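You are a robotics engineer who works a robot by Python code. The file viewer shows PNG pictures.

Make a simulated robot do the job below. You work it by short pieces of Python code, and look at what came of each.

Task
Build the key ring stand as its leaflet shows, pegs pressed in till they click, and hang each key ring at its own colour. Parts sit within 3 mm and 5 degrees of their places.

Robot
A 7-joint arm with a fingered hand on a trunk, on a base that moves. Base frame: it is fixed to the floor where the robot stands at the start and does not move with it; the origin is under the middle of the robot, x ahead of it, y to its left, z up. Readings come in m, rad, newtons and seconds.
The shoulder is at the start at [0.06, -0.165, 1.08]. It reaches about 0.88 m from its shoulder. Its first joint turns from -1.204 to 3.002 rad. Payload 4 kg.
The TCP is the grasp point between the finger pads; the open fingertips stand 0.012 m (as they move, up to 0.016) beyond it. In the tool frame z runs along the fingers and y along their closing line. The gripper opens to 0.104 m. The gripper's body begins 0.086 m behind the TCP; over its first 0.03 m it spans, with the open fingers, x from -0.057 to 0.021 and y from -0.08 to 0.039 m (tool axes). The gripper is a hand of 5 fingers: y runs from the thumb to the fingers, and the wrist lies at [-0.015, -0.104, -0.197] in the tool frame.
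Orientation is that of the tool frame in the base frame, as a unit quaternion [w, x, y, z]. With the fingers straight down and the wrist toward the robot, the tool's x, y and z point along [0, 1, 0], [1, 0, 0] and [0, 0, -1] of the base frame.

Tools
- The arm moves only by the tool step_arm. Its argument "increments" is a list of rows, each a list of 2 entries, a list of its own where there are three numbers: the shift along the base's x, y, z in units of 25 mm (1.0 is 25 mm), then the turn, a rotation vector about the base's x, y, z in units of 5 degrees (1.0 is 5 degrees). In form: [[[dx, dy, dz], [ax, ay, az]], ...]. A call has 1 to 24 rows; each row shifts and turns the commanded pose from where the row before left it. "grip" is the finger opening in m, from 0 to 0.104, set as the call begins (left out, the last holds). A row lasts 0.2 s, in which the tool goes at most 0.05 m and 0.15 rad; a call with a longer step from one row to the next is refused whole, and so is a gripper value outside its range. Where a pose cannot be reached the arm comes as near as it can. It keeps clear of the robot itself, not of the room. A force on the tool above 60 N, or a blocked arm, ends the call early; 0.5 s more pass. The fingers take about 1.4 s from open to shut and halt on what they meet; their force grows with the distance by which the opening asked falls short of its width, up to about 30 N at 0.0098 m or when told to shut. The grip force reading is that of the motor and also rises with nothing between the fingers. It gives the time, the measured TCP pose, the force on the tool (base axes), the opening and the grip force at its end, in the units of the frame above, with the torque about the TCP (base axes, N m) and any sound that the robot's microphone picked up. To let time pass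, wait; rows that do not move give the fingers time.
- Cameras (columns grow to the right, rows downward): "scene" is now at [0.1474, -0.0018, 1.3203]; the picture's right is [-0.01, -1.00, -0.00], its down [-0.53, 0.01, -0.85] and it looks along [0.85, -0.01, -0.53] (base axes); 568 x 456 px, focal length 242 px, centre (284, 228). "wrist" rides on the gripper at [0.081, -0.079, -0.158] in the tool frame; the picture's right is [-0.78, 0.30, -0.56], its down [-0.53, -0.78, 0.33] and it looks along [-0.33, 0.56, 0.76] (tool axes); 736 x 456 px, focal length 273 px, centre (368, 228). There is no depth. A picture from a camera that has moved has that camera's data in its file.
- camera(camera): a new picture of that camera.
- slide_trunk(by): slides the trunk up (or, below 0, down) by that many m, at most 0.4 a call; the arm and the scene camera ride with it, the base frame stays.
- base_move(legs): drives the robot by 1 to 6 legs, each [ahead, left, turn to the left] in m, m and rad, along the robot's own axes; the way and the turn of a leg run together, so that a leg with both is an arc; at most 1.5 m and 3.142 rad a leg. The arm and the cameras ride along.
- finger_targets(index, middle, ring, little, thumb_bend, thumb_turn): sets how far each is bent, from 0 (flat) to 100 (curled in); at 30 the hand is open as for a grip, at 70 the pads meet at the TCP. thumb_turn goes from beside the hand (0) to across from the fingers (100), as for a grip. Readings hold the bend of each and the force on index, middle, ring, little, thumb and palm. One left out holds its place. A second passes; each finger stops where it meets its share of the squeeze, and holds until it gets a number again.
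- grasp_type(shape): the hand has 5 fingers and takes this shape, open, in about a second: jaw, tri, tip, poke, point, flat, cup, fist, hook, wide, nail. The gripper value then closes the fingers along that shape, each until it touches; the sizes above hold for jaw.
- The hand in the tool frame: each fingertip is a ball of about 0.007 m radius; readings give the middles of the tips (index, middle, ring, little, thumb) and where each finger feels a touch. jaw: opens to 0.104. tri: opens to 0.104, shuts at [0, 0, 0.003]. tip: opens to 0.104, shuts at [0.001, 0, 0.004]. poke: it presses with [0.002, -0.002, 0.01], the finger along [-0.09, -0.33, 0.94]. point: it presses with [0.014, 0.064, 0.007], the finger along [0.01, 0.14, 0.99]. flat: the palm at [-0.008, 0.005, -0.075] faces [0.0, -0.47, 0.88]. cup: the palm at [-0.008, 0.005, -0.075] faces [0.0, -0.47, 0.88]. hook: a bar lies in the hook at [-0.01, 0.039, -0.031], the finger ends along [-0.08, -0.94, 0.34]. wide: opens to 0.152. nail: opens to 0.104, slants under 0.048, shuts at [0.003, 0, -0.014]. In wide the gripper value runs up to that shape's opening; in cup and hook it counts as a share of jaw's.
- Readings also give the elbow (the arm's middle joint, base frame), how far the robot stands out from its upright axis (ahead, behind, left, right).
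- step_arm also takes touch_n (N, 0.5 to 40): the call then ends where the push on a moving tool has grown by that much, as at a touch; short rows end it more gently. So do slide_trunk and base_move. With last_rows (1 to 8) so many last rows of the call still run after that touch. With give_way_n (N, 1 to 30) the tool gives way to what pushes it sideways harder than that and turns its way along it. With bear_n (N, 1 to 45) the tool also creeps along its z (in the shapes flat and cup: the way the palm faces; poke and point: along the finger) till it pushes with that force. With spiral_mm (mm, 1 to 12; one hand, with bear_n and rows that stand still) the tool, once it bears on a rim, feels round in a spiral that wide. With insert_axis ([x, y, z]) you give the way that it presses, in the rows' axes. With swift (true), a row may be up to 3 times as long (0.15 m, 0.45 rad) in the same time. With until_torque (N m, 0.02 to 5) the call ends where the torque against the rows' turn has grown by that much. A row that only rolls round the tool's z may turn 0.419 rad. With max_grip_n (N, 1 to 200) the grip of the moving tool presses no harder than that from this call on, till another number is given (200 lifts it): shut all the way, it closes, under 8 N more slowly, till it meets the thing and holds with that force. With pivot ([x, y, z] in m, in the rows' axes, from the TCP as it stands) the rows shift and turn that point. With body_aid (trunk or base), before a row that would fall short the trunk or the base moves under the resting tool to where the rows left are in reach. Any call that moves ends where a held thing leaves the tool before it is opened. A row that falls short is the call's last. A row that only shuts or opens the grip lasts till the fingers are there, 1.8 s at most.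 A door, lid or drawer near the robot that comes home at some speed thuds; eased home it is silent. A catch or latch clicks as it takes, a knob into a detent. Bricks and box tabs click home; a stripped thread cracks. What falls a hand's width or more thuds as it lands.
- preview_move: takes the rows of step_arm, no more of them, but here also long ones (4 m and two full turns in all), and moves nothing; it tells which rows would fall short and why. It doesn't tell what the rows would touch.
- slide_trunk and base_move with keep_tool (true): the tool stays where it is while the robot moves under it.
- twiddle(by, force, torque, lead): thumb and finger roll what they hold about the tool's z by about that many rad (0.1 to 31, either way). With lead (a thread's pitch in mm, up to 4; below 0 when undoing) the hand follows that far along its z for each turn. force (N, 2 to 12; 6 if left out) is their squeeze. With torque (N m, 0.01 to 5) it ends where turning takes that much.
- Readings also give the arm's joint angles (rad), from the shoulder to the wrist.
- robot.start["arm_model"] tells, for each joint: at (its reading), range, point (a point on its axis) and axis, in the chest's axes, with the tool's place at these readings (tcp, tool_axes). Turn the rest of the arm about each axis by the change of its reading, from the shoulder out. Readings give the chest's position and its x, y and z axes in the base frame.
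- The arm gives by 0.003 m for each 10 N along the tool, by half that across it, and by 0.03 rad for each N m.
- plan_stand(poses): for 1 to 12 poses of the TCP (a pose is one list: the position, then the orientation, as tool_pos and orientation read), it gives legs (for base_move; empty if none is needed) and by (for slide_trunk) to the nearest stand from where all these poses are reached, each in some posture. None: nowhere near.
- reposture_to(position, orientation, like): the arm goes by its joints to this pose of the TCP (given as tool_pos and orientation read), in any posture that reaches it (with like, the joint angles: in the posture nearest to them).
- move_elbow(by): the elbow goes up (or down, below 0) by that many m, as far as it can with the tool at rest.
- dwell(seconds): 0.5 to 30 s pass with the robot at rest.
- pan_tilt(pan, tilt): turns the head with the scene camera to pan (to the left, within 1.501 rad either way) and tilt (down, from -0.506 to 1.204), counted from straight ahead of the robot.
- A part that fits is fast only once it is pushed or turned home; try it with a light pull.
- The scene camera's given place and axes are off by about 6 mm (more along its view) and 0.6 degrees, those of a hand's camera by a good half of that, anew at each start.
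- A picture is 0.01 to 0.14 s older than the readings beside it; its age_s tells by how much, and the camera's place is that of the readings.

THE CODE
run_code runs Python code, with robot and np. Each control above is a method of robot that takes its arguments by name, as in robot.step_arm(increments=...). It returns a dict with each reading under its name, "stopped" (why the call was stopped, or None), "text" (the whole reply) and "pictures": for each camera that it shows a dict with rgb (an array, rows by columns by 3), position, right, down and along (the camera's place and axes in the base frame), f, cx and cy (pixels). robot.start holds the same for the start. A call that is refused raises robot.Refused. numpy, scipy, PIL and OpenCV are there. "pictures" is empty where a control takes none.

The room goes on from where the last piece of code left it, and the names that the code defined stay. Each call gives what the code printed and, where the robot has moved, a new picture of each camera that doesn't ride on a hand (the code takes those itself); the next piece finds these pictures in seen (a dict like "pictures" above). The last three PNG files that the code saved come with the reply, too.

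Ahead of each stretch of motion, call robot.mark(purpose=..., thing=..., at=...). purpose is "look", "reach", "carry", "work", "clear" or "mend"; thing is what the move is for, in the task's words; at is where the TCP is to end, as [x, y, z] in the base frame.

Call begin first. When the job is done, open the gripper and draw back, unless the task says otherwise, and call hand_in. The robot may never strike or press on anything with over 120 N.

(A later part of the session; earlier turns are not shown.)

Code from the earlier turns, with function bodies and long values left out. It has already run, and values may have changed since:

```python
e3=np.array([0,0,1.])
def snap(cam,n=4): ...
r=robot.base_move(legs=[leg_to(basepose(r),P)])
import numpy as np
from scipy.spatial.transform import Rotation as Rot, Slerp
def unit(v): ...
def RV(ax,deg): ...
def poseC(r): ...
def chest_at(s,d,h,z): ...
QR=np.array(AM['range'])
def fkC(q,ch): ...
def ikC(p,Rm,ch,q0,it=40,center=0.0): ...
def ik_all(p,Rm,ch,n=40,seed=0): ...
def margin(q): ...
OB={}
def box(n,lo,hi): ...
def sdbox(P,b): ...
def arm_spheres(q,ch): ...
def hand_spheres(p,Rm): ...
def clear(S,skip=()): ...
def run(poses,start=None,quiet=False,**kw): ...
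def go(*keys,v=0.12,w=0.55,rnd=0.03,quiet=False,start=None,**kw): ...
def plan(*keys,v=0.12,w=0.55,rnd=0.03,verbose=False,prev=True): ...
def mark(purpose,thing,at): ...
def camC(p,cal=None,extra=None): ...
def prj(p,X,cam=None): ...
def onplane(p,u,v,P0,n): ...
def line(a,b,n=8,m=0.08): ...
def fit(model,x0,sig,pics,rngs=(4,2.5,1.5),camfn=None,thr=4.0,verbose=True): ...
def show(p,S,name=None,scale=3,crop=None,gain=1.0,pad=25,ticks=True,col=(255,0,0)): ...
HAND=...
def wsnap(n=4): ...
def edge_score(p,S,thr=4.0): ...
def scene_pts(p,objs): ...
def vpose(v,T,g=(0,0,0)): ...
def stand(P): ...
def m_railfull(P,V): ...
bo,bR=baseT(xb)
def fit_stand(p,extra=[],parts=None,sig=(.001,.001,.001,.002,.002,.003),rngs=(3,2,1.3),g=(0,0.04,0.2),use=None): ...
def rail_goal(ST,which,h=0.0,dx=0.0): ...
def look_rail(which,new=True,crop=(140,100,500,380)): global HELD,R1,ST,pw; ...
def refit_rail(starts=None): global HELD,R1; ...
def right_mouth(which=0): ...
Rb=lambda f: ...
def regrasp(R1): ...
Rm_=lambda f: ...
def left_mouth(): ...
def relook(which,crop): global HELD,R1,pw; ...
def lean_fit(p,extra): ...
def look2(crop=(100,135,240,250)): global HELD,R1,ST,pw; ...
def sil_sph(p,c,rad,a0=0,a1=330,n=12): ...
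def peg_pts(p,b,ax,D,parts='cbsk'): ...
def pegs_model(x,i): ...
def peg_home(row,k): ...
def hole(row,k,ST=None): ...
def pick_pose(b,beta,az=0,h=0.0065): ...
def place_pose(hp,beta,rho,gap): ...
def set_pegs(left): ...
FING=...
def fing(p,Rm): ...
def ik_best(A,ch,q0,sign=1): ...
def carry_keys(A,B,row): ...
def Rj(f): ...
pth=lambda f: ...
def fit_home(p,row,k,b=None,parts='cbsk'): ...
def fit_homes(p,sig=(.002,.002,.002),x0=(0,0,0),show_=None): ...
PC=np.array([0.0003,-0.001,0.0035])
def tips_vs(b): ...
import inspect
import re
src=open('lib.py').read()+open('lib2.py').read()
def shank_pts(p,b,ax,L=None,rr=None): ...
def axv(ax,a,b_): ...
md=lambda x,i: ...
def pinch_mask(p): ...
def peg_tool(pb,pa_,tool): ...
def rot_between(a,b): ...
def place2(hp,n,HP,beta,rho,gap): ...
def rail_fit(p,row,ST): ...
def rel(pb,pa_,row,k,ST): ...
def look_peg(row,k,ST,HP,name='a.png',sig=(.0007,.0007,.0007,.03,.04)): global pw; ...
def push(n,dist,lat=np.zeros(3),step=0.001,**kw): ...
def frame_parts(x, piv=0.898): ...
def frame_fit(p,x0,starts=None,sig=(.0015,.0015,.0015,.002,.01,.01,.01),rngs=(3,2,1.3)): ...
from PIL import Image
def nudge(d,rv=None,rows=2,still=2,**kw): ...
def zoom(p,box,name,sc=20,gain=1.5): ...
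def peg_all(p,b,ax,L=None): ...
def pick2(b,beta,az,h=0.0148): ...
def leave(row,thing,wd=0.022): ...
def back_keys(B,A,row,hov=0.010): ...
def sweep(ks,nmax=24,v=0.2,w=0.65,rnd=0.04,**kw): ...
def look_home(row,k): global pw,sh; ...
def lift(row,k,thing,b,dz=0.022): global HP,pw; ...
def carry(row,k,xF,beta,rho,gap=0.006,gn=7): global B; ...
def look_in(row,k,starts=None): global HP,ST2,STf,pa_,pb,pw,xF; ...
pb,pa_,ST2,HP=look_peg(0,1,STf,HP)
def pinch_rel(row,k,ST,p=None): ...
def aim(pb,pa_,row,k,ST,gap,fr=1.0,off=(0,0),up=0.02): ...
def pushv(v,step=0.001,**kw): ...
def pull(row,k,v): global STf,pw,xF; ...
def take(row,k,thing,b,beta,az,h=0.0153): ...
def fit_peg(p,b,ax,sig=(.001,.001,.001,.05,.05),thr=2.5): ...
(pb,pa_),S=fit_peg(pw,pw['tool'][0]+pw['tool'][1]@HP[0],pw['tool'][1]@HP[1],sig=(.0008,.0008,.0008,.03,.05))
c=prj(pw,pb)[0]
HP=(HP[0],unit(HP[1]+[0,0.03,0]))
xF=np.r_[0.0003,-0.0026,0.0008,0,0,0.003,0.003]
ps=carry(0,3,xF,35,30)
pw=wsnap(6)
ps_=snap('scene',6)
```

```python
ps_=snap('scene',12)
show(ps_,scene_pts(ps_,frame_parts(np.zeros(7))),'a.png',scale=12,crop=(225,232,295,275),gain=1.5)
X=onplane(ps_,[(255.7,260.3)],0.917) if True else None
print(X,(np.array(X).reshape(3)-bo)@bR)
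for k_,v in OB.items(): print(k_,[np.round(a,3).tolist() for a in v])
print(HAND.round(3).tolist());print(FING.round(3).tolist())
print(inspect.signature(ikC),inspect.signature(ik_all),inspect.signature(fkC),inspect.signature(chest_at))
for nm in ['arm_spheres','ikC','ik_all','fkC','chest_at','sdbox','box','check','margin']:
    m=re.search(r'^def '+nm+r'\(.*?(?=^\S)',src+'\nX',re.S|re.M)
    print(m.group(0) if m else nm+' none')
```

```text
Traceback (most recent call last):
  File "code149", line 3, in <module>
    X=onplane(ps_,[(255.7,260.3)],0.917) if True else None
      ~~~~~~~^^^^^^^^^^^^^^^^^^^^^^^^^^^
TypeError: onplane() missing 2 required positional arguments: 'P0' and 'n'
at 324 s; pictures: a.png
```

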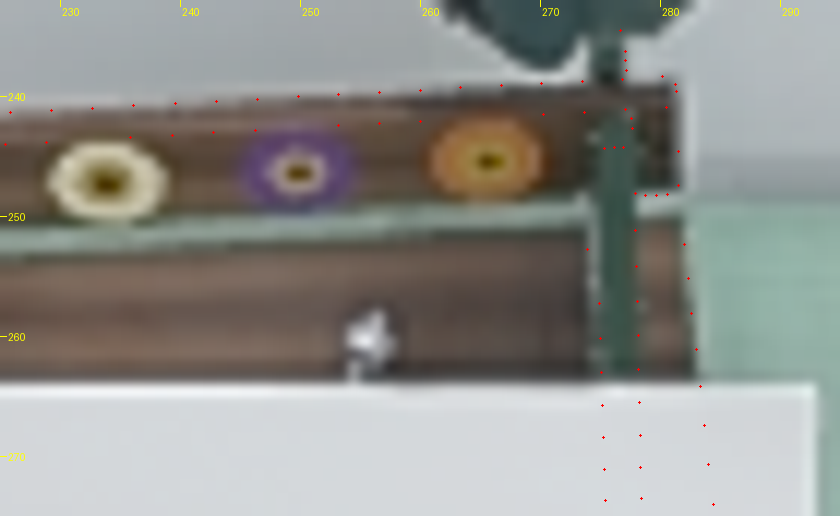

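```python
for uv,z in (((255.8,260.3),0.918),((254.5,263.3),0.917),((256.5,258.3),0.918)):
    X=onplane(ps_,*uv,np.array([0,0,z]),e3);print(X,(X-bo)@bR)
for k_,v in OB.items(): print(k_,[np.round(a,3).tolist() for a in v])
print(HAND.round(3).tolist());print(FING.round(3).tolist())
for nm in ['arm_spheres','ikC','ik_all','fkC','chest_at','sdbox','box','check','margin','chestC']:
    m=re.search(r'^def '+nm+r'\(.*?(?=^\S)',src+'\nX',re.S|re.M)
    print(m.group(0) if m else nm+' none')
```

```text
(p, u, v, P0, n)
[0.329  0.4697 0.918 ] [0.0342 0.0292 0.0058]
[0.3256 0.4563 0.917 ] [0.0297 0.016  0.0048]
[0.3307 0.4795 0.918 ] [0.0366 0.0388 0.0058]
counter [[0.538, 0.279, 0.87], [[1.0, 0.0, 0.0], [0.0, 1.0, 0.0], [0.0, 0.0, 1.0]], [0.538, 0.291, 0.011]]
wall [[0.5, 0.638, 1.25], [[1.0, 0.0, 0.0], [0.0, 1.0, 0.0], [0.0, 0.0, 1.0]], [1.5, 0.062, 1.25]]
tray [[0.755, 0.332, 0.89], [[1.0, 0.0, 0.0], [0.0, 1.0, 0.0], [0.0, 0.0, 1.0]], [0.275, 0.167, 0.01]]
leaflet [[0.236, 0.164, 1.014], [[-1.0, 0.0, 0.0], [0.0, -0.872, 0.49], [0.0, 0.49, 0.872]], [0.211, 0.003, 0.153]]
leafback [[0.235, 0.238, 0.918], [[1.0, 0.0, 0.0], [0.0, 1.0, 0.0], [0.0, 0.0, 1.0]], [0.145, 0.038, 0.032]]
leafback2 [[0.235, 0.225, 0.982], [[1.0, 0.0, 0.0], [0.0, 1.0, 0.0], [0.0, 0.0, 1.0]], [0.145, 0.025, 0.098]]
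PL0 [[0.192, 0.443, 0.968], [[0.0, -0.078, -0.997], [0.0, 0.997, -0.078], [1.0, 0.0, 0.0]], [0.08, 0.05, 0.005]]
PL1 [[0.19, 0.473, 1.016], [[0.0, -0.078, -0.997], [0.0, 0.997, -0.078], [1.0, 0.0, 0.0]], [0.128, 0.02, 0.005]]
PR0 [[0.402, 0.459, 0.968], [[0.0, -0.078, -0.997], [0.0, 0.997, -0.078], [1.0, 0.0, 0.0]], [0.08, 0.05, 0.005]]
PR1 [[0.399, 0.489, 1.016], [[0.0, -0.078, -0.997], [0.0, 0.997, -0.078], [1.0, 0.0, 0.0]], [0.128, 0.02, 0.005]]
base [[0.298, 0.439, 0.897], [[0.997, -0.078, 0.0], [0.078, 0.997, 0.0], [0.0, 0.0, 1.0]], [0.13, 0.08, 0.016]]
toprail [[0.294, 0.48, 1.13], [[0.997, -0.0, 0.08], [0.08, 0.0, -0.997], [0.0, 1.0, 0.0]], [0.122, 0.015, 0.006]]
lowrail [[0.299, 0.42, 1.034], [[0.997, -0.0, 0.08], [0.08, 0.0, -0.997], [0.0, 1.0, 0.0]], [0.122, 0.015, 0.006]]
rings [[0.632, 0.25, 0.896], [[1.0, 0.0, 0.0], [0.0, 1.0, 0.0], [0.0, 0.0, 1.0]], [0.145, 0.065, 0.016]]
peg10 [[0.849, 0.203, 0.914], [[1.0, 0.0, 0.0], [0.0, 1.0, 0.0], [0.0, 0.0, 1.0]], [0.005, 0.005, 0.016]]
peg11 [[0.895, 0.203, 0.914], [[1.0, 0.0, 0.0], [0.0, 1.0, 0.0], [0.0, 0.0, 1.0]], [0.005, 0.005, 0.016]]
peg12 [[0.941, 0.202, 0.914], [[1.0, 0.0, 0.0], [0.0, 1.0, 0.0], [0.0, 0.0, 1.0]], [0.005, 0.005, 0.016]]
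peg13 [[0.987, 0.202, 0.914], [[1.0, 0.0, 0.0], [0.0, 1.0, 0.0], [0.0, 0.0, 1.0]], [0.005, 0.005, 0.016]]
[[-0.015, -0.104, -0.197, 0.055], [-0.015, -0.09, -0.178, 0.05], [-0.015, -0.076, -0.16, 0.045], [-0.015, -0.062, -0.141, 0.04], [0.0, -0.045, -0.115, 0.024], [0.001, -0.025, -0.105, 0.023], [0.001, -0.005, -0.095, 0.021], [0.002, 0.015, -0.085, 0.02], [-0.035, -0.045, -0.115, 0.024], [-0.036, -0.025, -0.107, 0.023], [-0.037, -0.005, -0.098, 0.021], [-0.038, 0.015, -0.09, 0.02], [0.085, -0.085, -0.167, 0.022], [0.045, -0.08, -0.16, 0.015]]
[[0.0, 0.017, 0.004, 0.006], [0.002, 0.026, -0.004, 0.007], [0.003, 0.034, -0.012, 0.008], [0.003, 0.034, -0.012, 0.008], [0.006, 0.037, -0.024, 0.008], [0.008, 0.04, -0.035, 0.009], [0.008, 0.04, -0.035, 0.009], [0.009, 0.036, -0.048, 0.01], [0.009, 0.032, -0.062, 0.012], [0.01, 0.028, -0.075, 0.013], [0.0, -0.02, 0.002, 0.008], [0.0, -0.028, -0.009, 0.009], [0.0, -0.035, -0.02, 0.01], [0.0, -0.035, -0.02, 0.011], [0.0, -0.037, -0.033, 0.014], [0.0, -0.038, -0.047, 0.017], [0.0, -0.04, -0.06, 0.02], [-0.009, 0.003, -0.033, 0.009], [-0.024, 0.002, -0.042, 0.009], [-0.04, 0.0, -0.05, 0.009], [-0.009, 0.028, -0.03, 0.009], [-0.026, 0.025, -0.04, 0.009], [-0.043, 0.022, -0.05, 0.009]]
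at 324 s; pictures: none, as the robot has not moved
```

```python
for k_ in range(3):
    hp,n=hole(0,k_);OB[f'sp{k_}']=(hp+n*0.0155,bR.copy(),np.array([0.005,0.0155,0.005]))
def grasp_lying(c,kd,fam,e,psi=0,phi=0,hz=0.0082):
    f=RV([0,0,1],psi)@(-unit(kd*[1,1,0]));y=fam*np.cross(f,e3)   # fam +1: y=+s
    z=f*np.cos(np.radians(e))-e3*np.sin(np.radians(e));Rk=RV(f,phi)@np.array([np.cross(y,z),y,z]).T@QCL0
    return np.array([c[0],c[1],0.912+hz])-Rk@PC,Rk
QCL0=np.eye(3)
def hclear(T,skip=()):
    F=fing(*T);keep=[i for i in range(len(F)) if i not in (0,1,10,11)]
    return min(clear(hand_spheres(*T),skip),clear(F[keep],skip))
cP=np.array([0.329,0.4697,0.918]);kd=unit(np.array([-0.21,-0.98,0]))
for fam in (-1,1):
    for e in (20,25,30,35,40,45,50):
        print(fam,e,[hclear(grasp_lying(cP,kd,fam,e,psi)) for psi in (-15,0,15,30)])
```

```text
-1 20 [(-0.045, 'leafback2'), (-0.033, 'leafback2'), (-0.004, 'counter'), (-0.009, 'tray')]
-1 25 [(-0.038, 'leafback2'), (-0.031, 'leafback'), (0.003, 'base'), (-0.01, 'PR0')]
-1 30 [(-0.035, 'leafback'), (-0.031, 'leafback'), (0.0, 'lowrail'), (-0.017, 'PR0')]
-1 35 [(-0.023, 'leafback'), (-0.023, 'leafback'), (-0.008, 'lowrail'), (-0.018, 'PR0')]
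-1 40 [(-0.017, 'lowrail'), (-0.017, 'lowrail'), (-0.017, 'lowrail'), (-0.022, 'lowrail')]
-1 45 [(-0.021, 'lowrail'), (-0.021, 'lowrail'), (-0.023, 'lowrail'), (-0.03, 'PR0')]
-1 50 [(-0.027, 'lowrail'), (-0.028, 'lowrail'), (-0.027, 'lowrail'), (-0.038, 'PR0')]
1 20 [(-0.024, 'base'), (-0.024, 'base'), (-0.034, 'leafback2'), (-0.051, 'leafback2')]
1 25 [(-0.019, 'PL0'), (-0.018, 'base'), (-0.028, 'leafback2'), (-0.046, 'leafback2')]
1 30 [(-0.023, 'PL0'), (-0.013, 'base'), (-0.022, 'leafback2'), (-0.039, 'leafback2')]
1 35 [(-0.029, 'PL0'), (-0.007, 'base'), (-0.013, 'leafback2'), (-0.032, 'leafback2')]
1 40 [(-0.035, 'PL0'), (-0.001, 'base'), (-0.004, 'leafback2'), (-0.022, 'leafback2')]
1 45 [(-0.042, 'PL0'), (-0.007, 'PL0'), (0.005, 'base'), (-0.012, 'leafback2')]
1 50 [(-0.049, 'PL0'), (-0.016, 'PL0'), (-0.001, 'lowrail'), (-0.001, 'leafback2')]
at 324 s; pictures: none, as the robot has not moved
```

```python
c_,R_,h_=OB['leaflet'];nL=R_[:,1]
for uv in ((579,204),(650,203),(735,203),(578,134),(735,124),(563,235)):
    print(uv,onplane(pw,*uv,c_+nL*(-0.003 if nL[1]<0 else 0.003),nL).round(4))
X=onplane(pw,650,203,c_,nL)
for uv in ((579,204),(650,232),(735,265)):
    print(uv,onplane(pw,*uv,X,np.array([1.,0,0])).round(4))
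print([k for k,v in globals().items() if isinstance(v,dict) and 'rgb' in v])
S=np.concatenate([line(c_+R_@(h_*[a,0,-1]),c_+R_@(h_*[a,0,1]),20) for a in (-1,1)]+[line(c_+R_@(h_*[-1,0,1]),c_+R_@(h_*[1,0,1]),20)])
show(pw,S,'a.png',scale=4,crop=(520,90,736,320),gain=1.4)
```

```text
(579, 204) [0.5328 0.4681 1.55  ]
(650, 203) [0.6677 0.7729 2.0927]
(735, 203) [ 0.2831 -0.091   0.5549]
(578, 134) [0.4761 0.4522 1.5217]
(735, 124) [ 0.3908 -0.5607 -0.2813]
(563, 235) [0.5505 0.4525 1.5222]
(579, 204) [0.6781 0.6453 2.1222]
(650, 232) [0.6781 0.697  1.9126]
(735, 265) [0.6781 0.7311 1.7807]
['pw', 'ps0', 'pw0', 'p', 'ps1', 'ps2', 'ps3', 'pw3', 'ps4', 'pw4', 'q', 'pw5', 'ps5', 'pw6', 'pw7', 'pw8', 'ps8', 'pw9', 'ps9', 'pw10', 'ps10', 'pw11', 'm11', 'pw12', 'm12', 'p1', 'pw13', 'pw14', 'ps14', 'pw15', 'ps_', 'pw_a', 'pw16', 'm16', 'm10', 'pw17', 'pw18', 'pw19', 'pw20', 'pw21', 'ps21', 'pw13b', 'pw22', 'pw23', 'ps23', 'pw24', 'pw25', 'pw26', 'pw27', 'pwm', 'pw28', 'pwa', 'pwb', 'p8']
at 324 s; pictures: a.png
```

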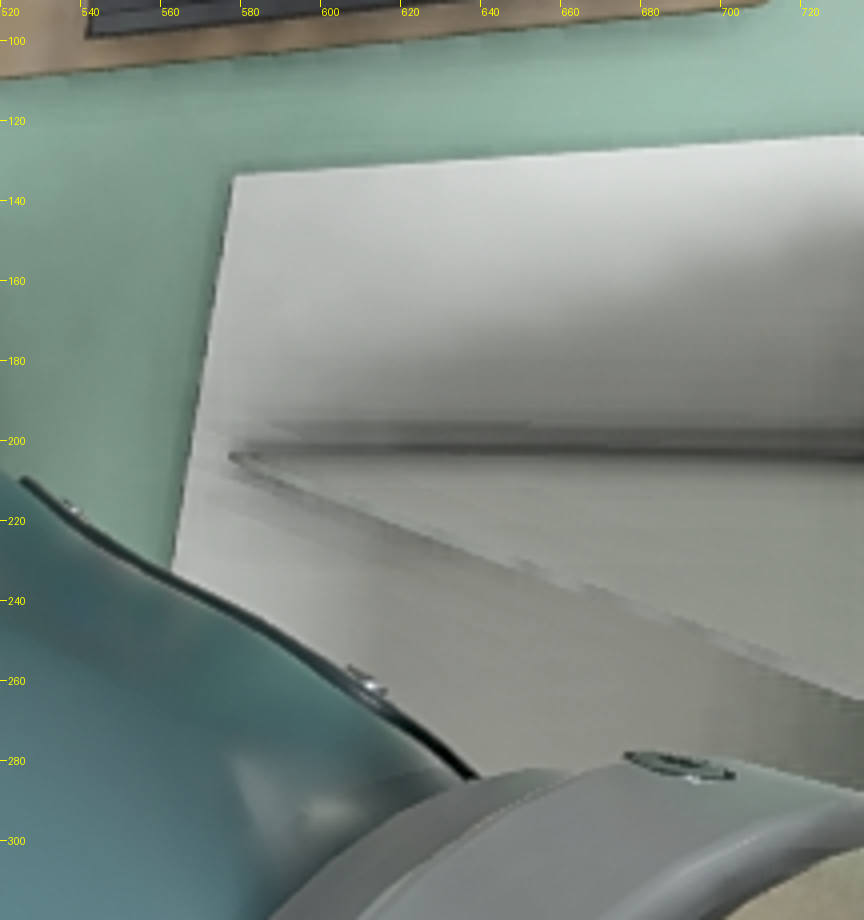

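```python
print(camC(pw)[0])
for uv in ((579,204),(650,203),(735,203),(578,134),(735,124),(563,235)):
    print(uv,onplane(pw,*uv,np.array([0,0,0.883]),e3).round(4))
X=onplane(pw,579,204,np.array([0,0,0.883]),e3)
for uv in ((579,204),(650,232),(735,265)):
    print(uv,onplane(pw,*uv,X,np.array([1.,0,0])).round(4))
def boxlines(nm,n=12):
    c_,R_,h_=OB[nm];S=[]
    for i in range(3):
        j,k=[a for a in range(3) if a!=i]
        for a in (-1,1):
            for b_ in (-1,1):
                v=np.zeros(3);v[j]=a;v[k]=b_;v0=v.copy();v1=v.copy();v0[i]=-1;v1[i]=1;S.append(line(c_+R_@(h_*v0),c_+R_@(h_*v1),n,0))
    return np.concatenate(S)
cand=[]
for k_,v in list(globals().items()):
    if isinstance(v,dict) and 'rgb' in v and v['rgb'].shape[1]==736:
        o,M=camC(v);uv=prj(v,np.array([0.37,0.25,0.95]))[0]
        if (np.array([0.37,0.25,0.95])-o)@M[:,2]>0 and 0<uv[0]<736 and 0<uv[1]<456: cand.append(k_);print(k_,o.round(3),uv.round())
ims=[Image.fromarray(globals()[k_]['rgb']) for k_ in cand[:6]]
W=Image.new('RGB',(736*2,456*3))
for i,im in enumerate(ims): W.paste(im,(736*(i%2),456*(i//2)))
W.save('a.png')
```

```text
[0.4656 0.386  1.2852]
(579, 204) [0.3634 0.2614 0.883 ]
(650, 203) [0.3649 0.1933 0.883 ]
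(735, 203) [0.3651 0.1233 0.883 ]
(578, 134) [0.4476 0.2735 0.883 ]
(735, 124) [0.4464 0.1429 0.883 ]
(563, 235) [0.3214 0.2733 0.883 ]
(579, 204) [0.3634 0.2614 0.883 ]
(650, 232) [0.3634 0.2366 0.9837]
(735, 265) [0.3634 0.2202 1.0471]
pw [0.466 0.386 1.285] [616. 214.]
pw0 [-0.178  0.541  1.297] [479. 228.]
pw3 [ 0.071 -0.088  1.298] [433. 233.]
pw4 [ 0.552 -0.016  1.298] [167.  82.]
q [0.359 0.392 1.289] [633.  87.]
pw8 [0.319 0.376 1.286] [646.  43.]
p1 [0.432 0.369 1.304] [580. 173.]
pw27 [0.458 0.294 1.279] [ 99. 396.]
p8 [0.359 0.392 1.289] [633.  87.]
at 324 s; pictures: a.png
```

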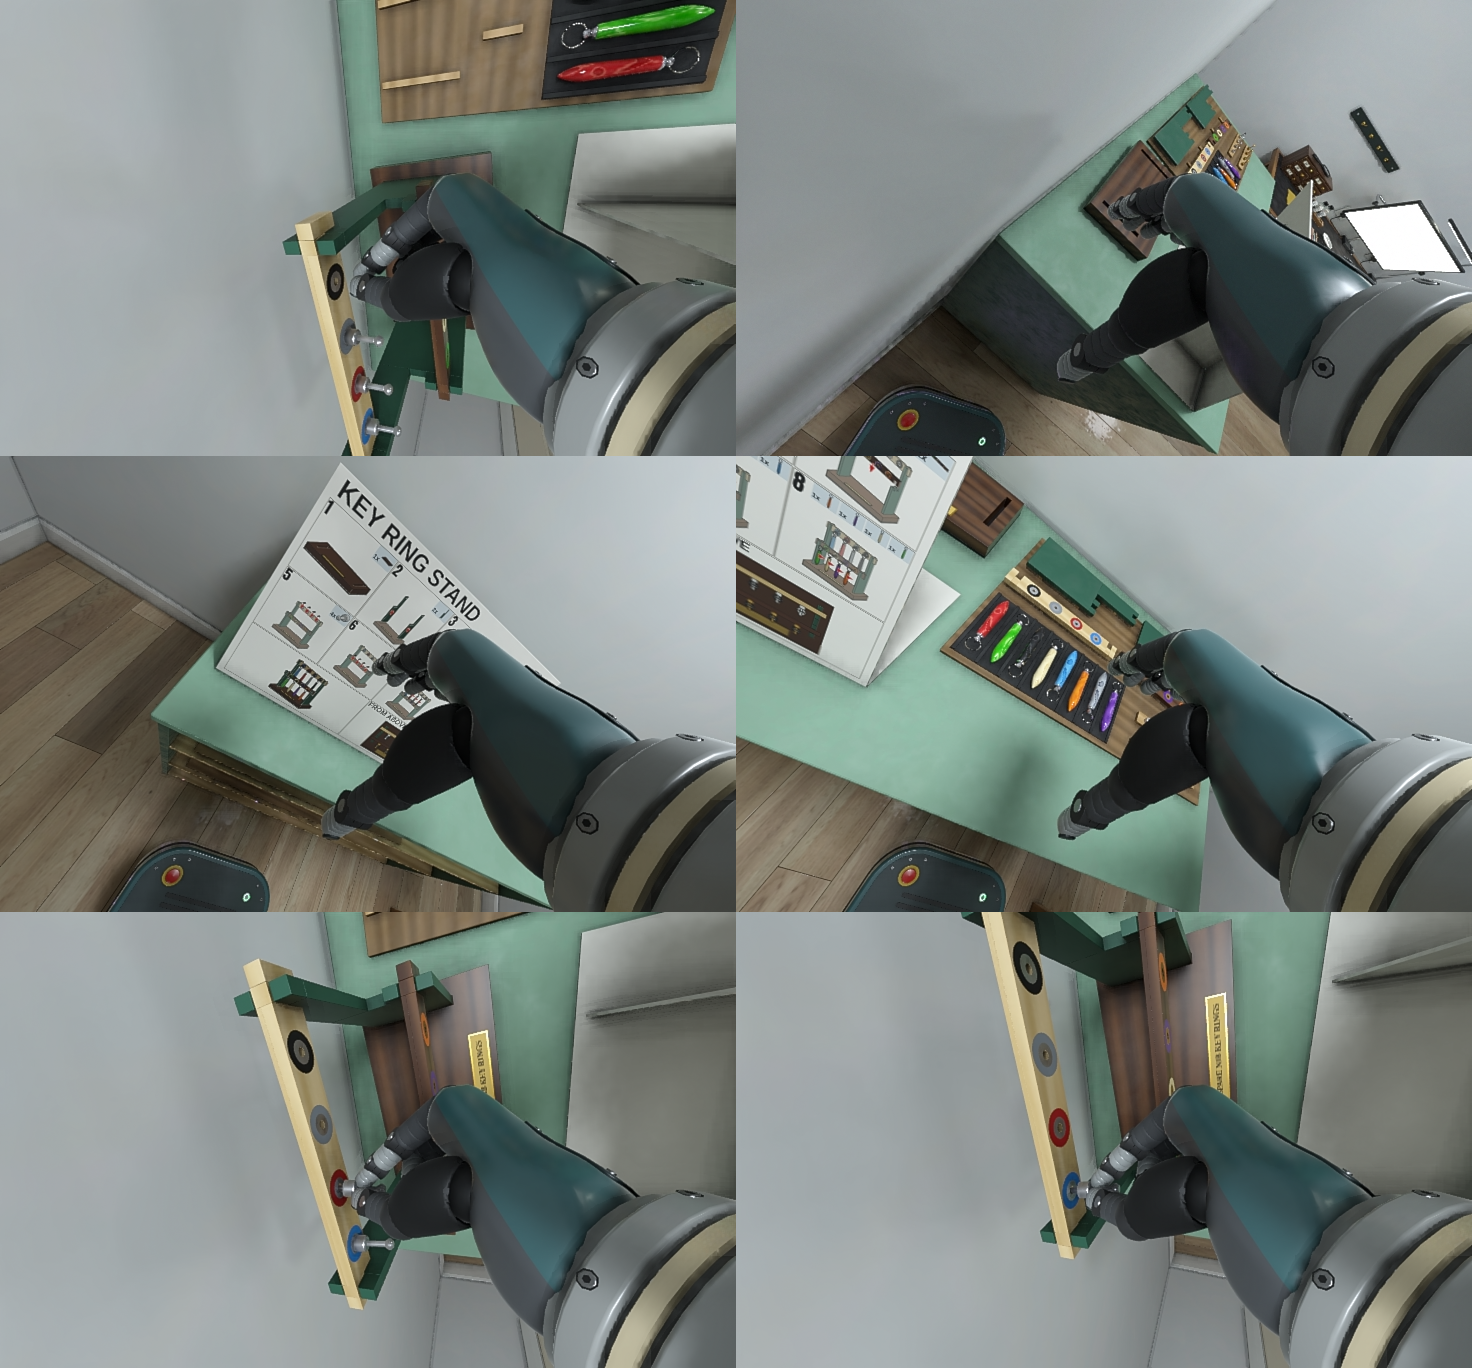

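```python
OB.pop('leafback');OB.pop('leafback2')
box('foot',[0.026,0.09,0.881],[0.448,0.275,0.886])
u_=unit(np.array([0,-0.0412,0.1641]));w_=np.array([0,u_[2],-u_[1]])
for nm,s_ in (('ribR',0.3635),('ribL',0.109)):
    OB[nm]=(np.array([s_,0.263,0.883])+u_*0.107-w_*0.02,np.array([[1,0,0],w_,u_]).T,np.array([0.003,0.02,0.107]))
def parts_clear(T):
    H=hand_spheres(*T);F=fing(*T)
    body=np.array([[x_,y_,z_,0.012] for x_ in (-0.046,0.011) for y_,z_ in ((0.022,-0.075),(0.0,-0.085),(-0.03,-0.10),(0.025,-0.095),(-0.055,-0.12))]);Bd=np.c_[body[:,:3]@T[1].T+T[0],body[:,3]]
    return dict(wrist=clear(H[:4]),body=min(clear(H[4:12]),clear(Bd)),cam=clear(H[12:]),idx=clear(F[2:10],('base',)),thumb=clear(F[12:17],('base',)),curl=clear(F[17:]))
for e in (22,25,28):
    for psi in (0,6,12):
        for phi in (0,5,-5):
            T=grasp_lying(cP,kd,-1,e,psi,phi);print(e,psi,phi,parts_clear(T),round(T[1][2,1],2))
```

```text
22 0 0 {'wrist': (-0.008, 'ribR'), 'body': (0.009, 'lowrail'), 'cam': (-0.012, 'ribR'), 'idx': (0.035, 'counter'), 'thumb': (0.026, 'PR0'), 'curl': (0.019, 'base')} 0.0
22 0 5 {'wrist': (-0.007, 'ribR'), 'body': (0.009, 'lowrail'), 'cam': (-0.014, 'ribR'), 'idx': (0.038, 'counter'), 'thumb': (0.024, 'PR0'), 'curl': (0.021, 'base')} 0.09
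22 0 -5 {'wrist': (-0.008, 'ribR'), 'body': (0.011, 'lowrail'), 'cam': (-0.01, 'ribR'), 'idx': (0.031, 'counter'), 'thumb': (0.028, 'PR0'), 'curl': (0.017, 'base')} -0.09
22 6 0 {'wrist': (0.011, 'ribR'), 'body': (0.012, 'lowrail'), 'cam': (-0.002, 'foot'), 'idx': (0.035, 'counter'), 'thumb': (0.019, 'PR0'), 'curl': (0.019, 'base')} 0.0
22 6 5 {'wrist': (0.014, 'ribR'), 'body': (0.011, 'lowrail'), 'cam': (-0.01, 'foot'), 'idx': (0.038, 'counter'), 'thumb': (0.017, 'PR0'), 'curl': (0.021, 'base')} 0.09
22 6 -5 {'wrist': (0.007, 'ribR'), 'body': (0.013, 'lowrail'), 'cam': (0.005, 'foot'), 'idx': (0.031, 'counter'), 'thumb': (0.021, 'PR0'), 'curl': (0.017, 'base')} -0.09
22 12 0 {'wrist': (0.029, 'PR0'), 'body': (0.013, 'lowrail'), 'cam': (-0.002, 'foot'), 'idx': (0.035, 'counter'), 'thumb': (0.012, 'PR0'), 'curl': (0.019, 'base')} 0.0
22 12 5 {'wrist': (0.028, 'PR0'), 'body': (0.012, 'lowrail'), 'cam': (-0.009, 'foot'), 'idx': (0.038, 'counter'), 'thumb': (0.01, 'PR0'), 'curl': (0.021, 'base')} 0.09
22 12 -5 {'wrist': (0.027, 'ribR'), 'body': (0.013, 'base'), 'cam': (0.005, 'foot'), 'idx': (0.031, 'counter'), 'thumb': (0.015, 'PR0'), 'curl': (0.017, 'base')} -0.09
25 0 0 {'wrist': (-0.002, 'ribR'), 'body': (0.004, 'lowrail'), 'cam': (-0.01, 'ribR'), 'idx': (0.035, 'counter'), 'thumb': (0.025, 'PR0'), 'curl': (0.021, 'base')} 0.0
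25 0 5 {'wrist': (-0.0, 'ribR'), 'body': (0.003, 'lowrail'), 'cam': (-0.012, 'ribR'), 'idx': (0.038, 'counter'), 'thumb': (0.023, 'PR0'), 'curl': (0.022, 'base')} 0.09
25 0 -5 {'wrist': (-0.002, 'ribR'), 'body': (0.006, 'lowrail'), 'cam': (-0.009, 'ribR'), 'idx': (0.032, 'counter'), 'thumb': (0.028, 'PR0'), 'curl': (0.018, 'base')} -0.09
25 6 0 {'wrist': (0.016, 'ribR'), 'body': (0.006, 'lowrail'), 'cam': (0.007, 'foot'), 'idx': (0.035, 'counter'), 'thumb': (0.019, 'PR0'), 'curl': (0.021, 'base')} 0.0
25 6 5 {'wrist': (0.019, 'ribR'), 'body': (0.006, 'lowrail'), 'cam': (0.0, 'foot'), 'idx': (0.038, 'counter'), 'thumb': (0.016, 'PR0'), 'curl': (0.022, 'base')} 0.09
25 6 -5 {'wrist': (0.013, 'ribR'), 'body': (0.008, 'lowrail'), 'cam': (0.01, 'ribR'), 'idx': (0.032, 'counter'), 'thumb': (0.021, 'PR0'), 'curl': (0.018, 'base')} -0.09
25 12 0 {'wrist': (0.025, 'PR0'), 'body': (0.008, 'lowrail'), 'cam': (0.008, 'foot'), 'idx': (0.035, 'counter'), 'thumb': (0.012, 'PR0'), 'curl': (0.021, 'base')} 0.0
25 12 5 {'wrist': (0.024, 'PR0'), 'body': (0.007, 'lowrail'), 'cam': (0.001, 'foot'), 'idx': (0.038, 'counter'), 'thumb': (0.01, 'PR0'), 'curl': (0.022, 'base')} 0.09
25 12 -5 {'wrist': (0.026, 'PR0'), 'body': (0.009, 'lowrail'), 'cam': (0.015, 'foot'), 'idx': (0.032, 'counter'), 'thumb': (0.015, 'PR0'), 'curl': (0.018, 'base')} -0.09
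28 0 0 {'wrist': (0.005, 'ribR'), 'body': (-0.0, 'lowrail'), 'cam': (-0.008, 'ribR'), 'idx': (0.036, 'counter'), 'thumb': (0.025, 'PR0'), 'curl': (0.022, 'base')} 0.0
28 0 5 {'wrist': (0.007, 'ribR'), 'body': (-0.002, 'lowrail'), 'cam': (-0.01, 'ribR'), 'idx': (0.039, 'counter'), 'thumb': (0.023, 'PR0'), 'curl': (0.024, 'base')} 0.09
28 0 -5 {'wrist': (0.006, 'ribR'), 'body': (0.002, 'lowrail'), 'cam': (-0.006, 'ribR'), 'idx': (0.033, 'counter'), 'thumb': (0.028, 'PR0'), 'curl': (0.02, 'base')} -0.09
28 6 0 {'wrist': (0.022, 'ribR'), 'body': (0.001, 'lowrail'), 'cam': (0.01, 'ribR'), 'idx': (0.036, 'counter'), 'thumb': (0.018, 'PR0'), 'curl': (0.022, 'base')} 0.0
28 6 5 {'wrist': (0.026, 'ribR'), 'body': (0.0, 'lowrail'), 'cam': (0.009, 'ribR'), 'idx': (0.039, 'counter'), 'thumb': (0.016, 'PR0'), 'curl': (0.024, 'base')} 0.09
28 6 -5 {'wrist': (0.019, 'ribR'), 'body': (0.003, 'lowrail'), 'cam': (0.01, 'ribR'), 'idx': (0.033, 'counter'), 'thumb': (0.021, 'PR0'), 'curl': (0.02, 'base')} -0.09
28 12 0 {'wrist': (0.021, 'PR0'), 'body': (0.003, 'lowrail'), 'cam': (0.018, 'foot'), 'idx': (0.036, 'counter'), 'thumb': (0.012, 'PR0'), 'curl': (0.022, 'base')} 0.0
28 12 5 {'wrist': (0.02, 'PR0'), 'body': (0.002, 'lowrail'), 'cam': (0.01, 'foot'), 'idx': (0.039, 'counter'), 'thumb': (0.01, 'PR0'), 'curl': (0.024, 'base')} 0.09
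28 12 -5 {'wrist': (0.022, 'PR0'), 'body': (0.004, 'lowrail'), 'cam': (0.025, 'foot'), 'idx': (0.033, 'counter'), 'thumb': (0.015, 'PR0'), 'curl': (0.02, 'base')} -0.09
at 324 s; pictures: none, as the robot has not moved
```

```python
def low_R(yaw,e,phi=-4):
    f=RV([0,0,1],yaw)@np.array([0,1.,0]);y=-np.cross(f,e3);z=f*np.cos(np.radians(e))-e3*np.sin(np.radians(e))
    return RV(f,phi)@np.array([np.cross(y,z),y,z]).T
BODY=np.array([[x_,y_,z_,0.012] for x_ in (-0.046,0.011) for y_,z_ in ((0.022,-0.075),(0.0,-0.085),(-0.03,-0.10),(0.025,-0.095),(-0.055,-0.12))])
ALLH=np.concatenate([HAND,BODY,FING])
def allh(T): return np.c_[ALLH[:,:3]@T[1].T+T[0],ALLH[:,3]]
def cl_fast(S,names):
    return np.array([(sdbox(S[:,:3],OB[n_])-S[:,3]).min() for n_ in names])
NM=[n_ for n_ in OB if not n_.startswith('peg')]
G=grasp_lying(cP,kd,-1,24,9,-4);print(G)
def path_clear(K,n=8,ign_base_last=True):
    out=[]
    for i,(a,b_) in enumerate(zip(K[:-1],K[1:])):
        sl=Slerp([0,1],Rot.from_matrix([a[1],b_[1]]))
        for t in np.linspace(0,1,n,endpoint=False)+1/n:
            T=(a[0]+(b_[0]-a[0])*t,sl(t).as_matrix());S=allh(T);c=cl_fast(S,NM)
            if T[0][2]<0.94: c[NM.index('base')]=cl_fast(S[:len(HAND)+len(BODY)],['base'])[0]
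            out.append((round(float(c.min()),3),NM[int(c.argmin())]))
    return out
def mk(x): return [(x[i:i+3],low_R(x[i+3]*100,x[i+4]*100,x[i+5]*100)) for i in range(0,len(x),6)]
H1=(G[0]+[0.0,-0.028,0.012],G[1])
x0=np.array([0.50,0.36,1.02,0.30,0.36,-0.10, 0.375,0.37,0.965,0.25,0.30,-0.06, 0.338,0.405,0.945,0.10,0.26,-0.05])
def cost(x):
    K=mk(x)+[H1];c=np.array([a for a,_ in path_clear(K,5)])
    return np.sum(np.maximum(0,0.03-c)**2)*1e3+np.sum((x-x0)**2)*0.3
def cost(x):
    K=mk(x)+[H1];tot=0
    for a,b_ in zip(K[:-1],K[1:]):
        sl=Slerp([0,1],Rot.from_matrix([a[1],b_[1]]))
        for t in (0,.25,.5,.75):
            c=cl_fast(allh((a[0]+(b_[0]-a[0])*t,sl(t).as_matrix())),NM);tot+=np.sum(np.exp(-c/0.007))
    return tot+np.sum((x-x0)**2)*8
from scipy.optimize import minimize
import time;t_=time.time()
s_=minimize(cost,x0,method='L-BFGS-B',options=dict(maxiter=25,eps=1e-4));print(time.time()-t_,s_.x.reshape(-1,6).round(3))
KL=mk(s_.x);print(path_clear(KL+[H1,G],5))
```

```text
(array([0.3277, 0.4667, 0.9218]), array([[ 0.0417, -0.9961,  0.0777],
       [-0.4096,  0.0539,  0.9107],
       [-0.9113, -0.0698, -0.4057]]))
8.170922994613647 [[ 0.502  0.362  1.018  0.3    0.36  -0.1  ]
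 [ 0.417  0.343  0.984  0.269  0.308 -0.045]
 [ 0.297  0.394  0.958  0.277  0.281  0.012]]
[(0.064, 'leaflet'), (0.059, 'leaflet'), (0.057, 'leaflet'), (0.056, 'leaflet'), (0.051, 'leaflet'), (0.038, 'PR0'), (0.03, 'PR0'), (0.028, 'PR0'), (0.032, 'leaflet'), (0.033, 'lowrail'), (0.027, 'lowrail'), (0.022, 'leaflet'), (0.018, 'leaflet'), (0.016, 'lowrail'), (0.004, 'ribR'), (0.007, 'ribR'), (0.01, 'ribR'), (0.01, 'lowrail'), (0.01, 'lowrail'), (0.01, 'lowrail')]
at 324 s; pictures: none, as the robot has not moved
```

```python
x0=np.array([0.52,0.36,1.05,0.30,0.36,-0.10, 0.417,0.345,0.984,0.27,0.31,-0.045, 0.33,0.39,0.957,0.24,0.28,0.0, 0.325,0.448,0.938,0.10,0.245,-0.03])
wt=np.tile([30,30,30,8,8,8],4)*1.0;wt[-6:-3]=3000
OB['lying']=(cP+kd*0.009,RV([0,0,1],-12),np.array([0.006,0.02,0.006]));NM2=NM+['lying']
def cost(x):
    K=mk(x);tot=0
    for a,b_ in zip(K[:-1],K[1:]):
        sl=Slerp([0,1],Rot.from_matrix([a[1],b_[1]]))
        for t in (.25,.5,.75,1):
            c=cl_fast(allh((a[0]+(b_[0]-a[0])*t,sl(t).as_matrix())),NM2);tot+=np.sum(np.exp(-c/0.007))
    return tot+np.sum(wt*(x-x0)**2)
s_=minimize(cost,x0,method='L-BFGS-B',options=dict(maxiter=30,eps=1e-4));print(s_.x.reshape(-1,6).round(3))
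OB.pop('lying')
KL=mk(s_.x);print(path_clear(KL+[G],5))
B=poseC(r);n=hole(0,3)[1]
sl=Slerp([0,1],Rot.from_matrix([B[1],KL[0][1]]));print(np.degrees(Rot.from_matrix(KL[0][1]@B[1].T).as_rotvec()))
K0=[(B[0]+[0.02,-0.03,0.012],B[1]),(np.array([0.50,0.40,1.13]),sl(0.35).as_matrix())]
print(path_clear([B]+K0+KL[:1],6))
ps=plan(*(K0+KL+[G]),v=0.15,w=0.7,verbose=True)
```

```text
[[ 0.52   0.361  1.05   0.3    0.36  -0.1  ]
 [ 0.431  0.345  0.985  0.275  0.311 -0.041]
 [ 0.337  0.365  0.974  0.282  0.289  0.025]
 [ 0.321  0.444  0.94   0.069  0.232 -0.069]]
[(0.062, 'leaflet'), (0.055, 'leaflet'), (0.053, 'leaflet'), (0.054, 'leaflet'), (0.058, 'leaflet'), (0.045, 'PR0'), (0.038, 'PR0'), (0.033, 'ribR'), (0.029, 'ribR'), (0.032, 'ribR'), (0.026, 'leaflet'), (0.021, 'leaflet'), (0.02, 'leaflet'), (0.013, 'lowrail'), (0.014, 'lowrail'), (0.01, 'lowrail'), (0.009, 'lowrail'), (0.009, 'lowrail'), (0.009, 'lowrail'), (0.01, 'lowrail')]
[-52.0542  76.3945 -56.2282]
[(0.014, 'PR1'), (0.017, 'PR1'), (0.021, 'PR1'), (0.025, 'PR1'), (0.03, 'PR1'), (0.035, 'PR1'), (0.037, 'PR1'), (0.042, 'PR1'), (0.053, 'PR1'), (0.052, 'leaflet'), (0.055, 'leaflet'), (0.061, 'leaflet'), (0.056, 'leaflet'), (0.054, 'leaflet'), (0.055, 'leaflet'), (0.058, 'leaflet'), (0.064, 'leaflet'), (0.073, 'leaflet')]
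0 [0.377 0.449 1.131] [ 1.55  0.32 -1.6   1.36 -2.14  1.15  0.33] 0.0 (0.095, 'leaflet') (0.07, 'PR1')
1 [0.39  0.434 1.136] [ 1.55  0.38 -1.6   1.45 -2.13  1.17  0.37] 0.0 (0.099, 'leaflet') (0.073, 'leaflet')
2 [0.41  0.422 1.138] [ 1.55  0.45 -1.57  1.52 -2.09  1.19  0.41] 0.0 (0.107, 'leaflet') (0.062, 'leaflet')
3 [0.433 0.416 1.136] [ 1.53  0.51 -1.53  1.55 -2.02  1.18  0.45] 0.0 (0.114, 'leaflet') (0.058, 'leaflet')
4 [0.454 0.411 1.134] [ 1.51  0.57 -1.49  1.56 -1.94  1.17  0.48] 0.0 (0.124, 'leaflet') (0.056, 'leaflet')
5 [0.477 0.405 1.132] [ 1.48  0.64 -1.45  1.57 -1.86  1.16  0.51] 0.0 (0.138, 'leaflet') (0.058, 'leaflet')
6 [0.495 0.4   1.128] [ 1.45  0.69 -1.41  1.57 -1.78  1.14  0.55] 0.0 (0.151, 'leaflet') (0.062, 'leaflet')
7 [0.502 0.396 1.121] [ 1.42  0.71 -1.38  1.56 -1.71  1.12  0.6 ] 0.0 (0.157, 'leaflet') (0.063, 'leaflet')
8 [0.505 0.391 1.112] [ 1.38  0.73 -1.35  1.55 -1.65  1.09  0.66] 0.0 (0.158, 'leaflet') (0.061, 'leaflet')
9 [0.507 0.387 1.102] [ 1.35  0.75 -1.32  1.55 -1.59  1.06  0.71] 0.0 (0.16, 'leaflet') (0.06, 'leaflet')
10 [0.509 0.382 1.093] [ 1.3   0.77 -1.3   1.54 -1.53  1.03  0.76] 0.0 (0.162, 'leaflet') (0.06, 'leaflet')
11 [0.512 0.378 1.084] [ 1.26  0.78 -1.27  1.53 -1.46  0.99  0.81] 0.0 (0.165, 'leaflet') (0.062, 'leaflet')
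12 [0.514 0.373 1.075] [ 1.22  0.8  -1.24  1.53 -1.4   0.94  0.86] 0.0 (0.168, 'leaflet') (0.064, 'leaflet')
13 [0.516 0.369 1.066] [ 1.17  0.82 -1.22  1.53 -1.34  0.9   0.9 ] 0.0 (0.172, 'leaflet') (0.068, 'leaflet')
14 [0.518 0.364 1.057] [ 1.12  0.84 -1.19  1.52 -1.27  0.85  0.94] 0.0 (0.176, 'leaflet') (0.072, 'leaflet')
15 [0.511 0.36  1.045] [ 1.07  0.84 -1.18  1.53 -1.23  0.79  0.96] 0.0 (0.171, 'leaflet') (0.07, 'leaflet')
16 [0.491 0.355 1.029] [ 1.02  0.81 -1.18  1.54 -1.24  0.72  0.97] 0.0 (0.152, 'leaflet') (0.062, 'leaflet')
17 [0.467 0.351 1.011] [ 0.98  0.77 -1.19  1.54 -1.26  0.64  0.98] 0.0 (0.13, 'leaflet') (0.056, 'leaflet')
18 [0.442 0.347 0.994] [ 0.94  0.73 -1.2   1.53 -1.27  0.58  0.97] 0.0 (0.11, 'leaflet') (0.056, 'leaflet')
19 [0.416 0.349 0.984] [ 0.92  0.67 -1.2   1.5  -1.27  0.54  0.96] 0.0 (0.089, 'leaflet') (0.057, 'leaflet')
20 [0.387 0.354 0.98 ] [ 0.91  0.59 -1.2   1.44 -1.26  0.52  0.94] 0.0 (0.069, 'leaflet') (0.045, 'ribR')
21 [0.358 0.361 0.976] [ 0.9   0.51 -1.18  1.38 -1.24  0.51  0.91] 0.0 (0.052, 'leaflet') (0.038, 'leaflet')
22 [0.338 0.376 0.969] [ 0.91  0.45 -1.21  1.32 -1.28  0.44  0.94] 0.0 (0.039, 'leaflet') (0.028, 'leaflet')
23 [0.33  0.399 0.959] [ 0.97  0.4  -1.32  1.26 -1.43  0.28  1.12] 0.0 (0.029, 'leaflet') (0.02, 'leaflet')
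24 [0.325 0.425 0.948] [ 1.    0.32 -1.39  1.18 -1.98  0.18  1.68] 0.0 (0.017, 'leaflet') (0.022, 'leaflet')
25 [0.324 0.448 0.936] [ 0.85  0.2  -1.13  1.07 -2.38  0.26  1.83] 0.0001 (0.005, 'leaflet') (0.018, 'lowrail')
26 [0.326 0.462 0.925] [ 0.78  0.1  -0.94  0.99 -2.56  0.28  1.84] 0.0001 (-0.004, 'leaflet') (0.01, 'lowrail')
27 [0.328 0.467 0.922] [ 0.74  0.05 -0.85  0.95 -2.6   0.29  1.8 ] 0.0002 (-0.01, 'leaflet') (0.01, 'lowrail')
check: n 28 arm (-0.01, 'leaflet', 27) hand (0.01, 'lowrail', 26) ikerr 0.0002 jmargin 0.26 q end [ 0.74  0.05 -0.85  0.95 -2.6   0.29  1.8 ] elbow [0.593 0.024 1.066]
preview: every row is in reach
fingertips at the last pose, as now bent (base frame): [[0.735, 0.024, 0.918], [0.727, -0.019, 0.95], [0.728, -0.02, 0.968], [0.727, -0.022, 0.981], [0.745, 0.021, 0.92]]
at 324 s; pictures: scene
```

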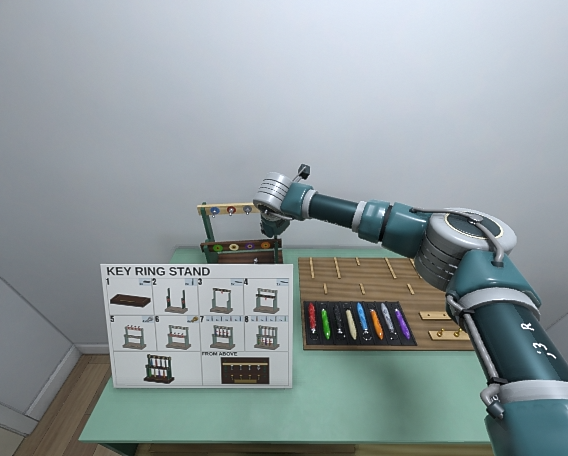

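```python
def swivel_scan(T,ch,n=60):
    out=[]
    for q in ik_all(T[0],T[1],ch,n):
        if q[5]<0 or margin(q)<0.1: continue
        out.append((fkC(q,ch)[2][3].round(2).tolist(),clear(arm_spheres(q,ch)),q.round(2).tolist()))
    out.sort(key=lambda a:a[0][2]);res=[];last=-9
    for a in out:
        if a[0][2]-last>0.025: res.append(a);last=a[0][2]
    return res
for s_b in (0.422,0.55,0.62):
    ch=chest_at(s_b,-0.276,90,1.305);print('base',s_b)
    for a in swivel_scan(G,ch,120): print('  ',a)
print(QR)
```

```text
base 0.422
   ([0.54, -0.01, 1.04], (-0.029, 'leaflet'), [0.61, -0.11, -0.42, 0.97, -2.52, 0.43, 1.27])
   ([0.6, 0.03, 1.07], (-0.007, 'leaflet'), [0.76, 0.08, -0.91, 0.97, -2.64, 0.28, 1.91])
   ([0.57, 0.12, 1.24], (-0.017, 'leaflet'), [1.44, 0.0, -2.46, 0.97, 2.52, 0.45, -1.71])
base 0.55
base 0.62
[[-1.1519  2.9671]
 [-0.4014  2.5656]
 [-2.5656  2.5656]
 [ 0.0349  2.5133]
 [-2.8623  2.8623]
 [-2.0071  2.0071]
 [-3.002   3.002 ]]
at 324 s; pictures: none, as the robot has not moved
```

```python
def manifold(T,ch,n=30):
    sols=ik_all(T[0],T[1],ch,n);out=[]
    seeds=[]
    for q in sols:
        if all(np.abs(q-a).max()>0.5 for a in out):
            out.append(q)
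            for sg in (1,-1):
                qq=q.copy();prev=None
                for i in range(60):
                    pp,RR,pts,axs=fkC(qq,ch);J=np.vstack([np.cross(axs,pp-pts).T,0.2*axs.T]);v=np.linalg.svd(J)[2][-1]
                    v=v*sg if prev is None else v*np.sign(v@prev);prev=v
                    q2,e=ikC(T[0],T[1],ch,qq+v*0.15,10)
                    if e>1e-3 or margin(q2)<0.03: break
                    qq=q2;out.append(qq)
    return out
def summary(T,ch,n=30):
    M=manifold(T,ch,n);rows=[]
    for q in M:
        if margin(q)<0.12: continue
        rows.append((fkC(q,ch)[2][3],clear(arm_spheres(q,ch))[0],q))
    rows.sort(key=lambda a:(a[2][5]>0,a[0][2]));last=None
    for el,c,q in rows:
        if last is None or abs(el[2]-last)>0.04: print('    elbow',el.round(2),'clr',c,q.round(2));last=el[2]
for s_b,h_b,z_b in ((0.422,90,1.305),(0.5,90,1.305),(0.56,90,1.305),(0.56,105,1.305),(0.65,110,1.305),(0.5,90,1.2)):
    print('base',s_b,h_b,z_b);summary(G,chest_at(s_b,-0.276,h_b,z_b))
```

```text
base 0.422 90 1.305
    elbow [ 0.51 -0.02  1.04] clr -0.036 [ 0.58 -0.21 -0.23  0.97  0.61 -0.49 -2.07]
    elbow [0.61 0.04 1.08] clr -0.002 [ 0.82  0.12 -1.06  0.97  0.39 -0.25 -0.98]
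    elbow [0.63 0.07 1.12] clr 0.004 [ 1.    0.18 -1.44  0.97 -0.07 -0.22 -0.14]
    elbow [0.63 0.09 1.17] clr 0.003 [ 1.16  0.17 -1.79  0.97 -0.45 -0.26  0.58]
    elbow [0.6  0.11 1.22] clr -0.006 [ 1.34  0.09 -2.19  0.97 -0.62 -0.37  1.14]
    elbow [ 0.52 -0.01  1.04] clr -0.034 [ 0.59 -0.17 -0.3   0.97 -2.53  0.47  1.14]
    elbow [0.61 0.04 1.08] clr -0.003 [ 0.82  0.12 -1.04  0.97 -2.73  0.26  2.13]
    elbow [0.63 0.09 1.16] clr 0.003 [ 1.15  0.17 -1.77  0.97  2.71  0.26 -2.6 ]
    elbow [0.6  0.11 1.21] clr -0.005 [ 1.33  0.1  -2.16  0.97  2.53  0.36 -2.04]
base 0.5 90 1.305
    elbow [0.57 0.01 1.07] clr -0.022 [ 0.7  -0.26 -0.46  0.75  0.45 -0.31 -1.73]
    elbow [0.62 0.06 1.11] clr 0.003 [ 0.94 -0.06 -1.27  0.75  0.01 -0.22 -0.42]
    elbow [0.63 0.09 1.16] clr 0.004 [ 1.12 -0.05 -1.74  0.75 -0.33 -0.25  0.43]
    elbow [0.61 0.1  1.2 ] clr -0.003 [ 1.28 -0.11 -2.17  0.75 -0.46 -0.32  1.  ]
    elbow [0.56 0.01 1.07] clr -0.024 [ 0.7  -0.28 -0.42  0.75 -2.68  0.32  1.36]
    elbow [0.62 0.1  1.18] clr 0.001 [ 1.21 -0.07 -1.97  0.75  2.72  0.29 -2.38]
    elbow [0.59 0.11 1.22] clr -0.012 [ 1.36 -0.18 -2.44  0.75  2.68  0.37 -1.84]
base 0.56 90 1.305
base 0.56 105 1.305
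    elbow [0.58 0.01 1.05] clr -0.016 [ 0.64 -0.19 -0.21  0.88  0.17 -0.36 -1.58]
    elbow [0.66 0.09 1.1 ] clr 0.016 [ 0.88  0.12 -1.11  0.88 -0.15 -0.35 -0.3 ]
    elbow [0.66 0.12 1.14] clr 0.018 [ 1.07  0.17 -1.56  0.88 -0.24 -0.39  0.26]
    elbow [0.65 0.14 1.19] clr 0.014 [ 1.23  0.14 -1.95  0.88 -0.27 -0.44  0.68]
    elbow [0.62 0.14 1.23] clr 0.001 [ 1.38  0.04 -2.36  0.88 -0.25 -0.49  1.08]
base 0.65 110 1.305
    elbow [0.61 0.05 1.1 ] clr -0.006 [ 0.83 -0.25 -0.23  0.53 -0.32 -0.21 -1.02]
    elbow [0.65 0.1  1.14] clr 0.013 [ 1.06 -0.04 -1.46  0.53 -0.28 -0.33  0.23]
    elbow [0.63 0.12 1.19] clr 0.006 [ 1.24 -0.08 -2.13  0.53 -0.12 -0.37  0.78]
base 0.5 90 1.2
    elbow [0.56 0.01 0.97] clr -0.012 [ 0.7  -0.28 -0.39  1.06  0.26 -0.63 -1.58]
    elbow [0.65 0.07 1.01] clr 0.019 [ 0.95  0.   -1.04  1.06  0.32 -0.51 -0.86]
    elbow [0.67 0.09 1.06] clr 0.022 [ 1.14  0.07 -1.4   1.06  0.27 -0.45 -0.43]
    elbow [0.67 0.11 1.11] clr 0.02 [ 1.32  0.07 -1.73  1.06  0.17 -0.41  0.03]
    elbow [0.65 0.12 1.16] clr 0.015 [ 1.48  0.02 -2.04  1.06  0.04 -0.39  0.49]
    elbow [0.62 0.12 1.2 ] clr 0.001 [ 1.62 -0.08 -2.33  1.06 -0.11 -0.39  0.96]
at 324 s; pictures: none, as the robot has not moved
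```

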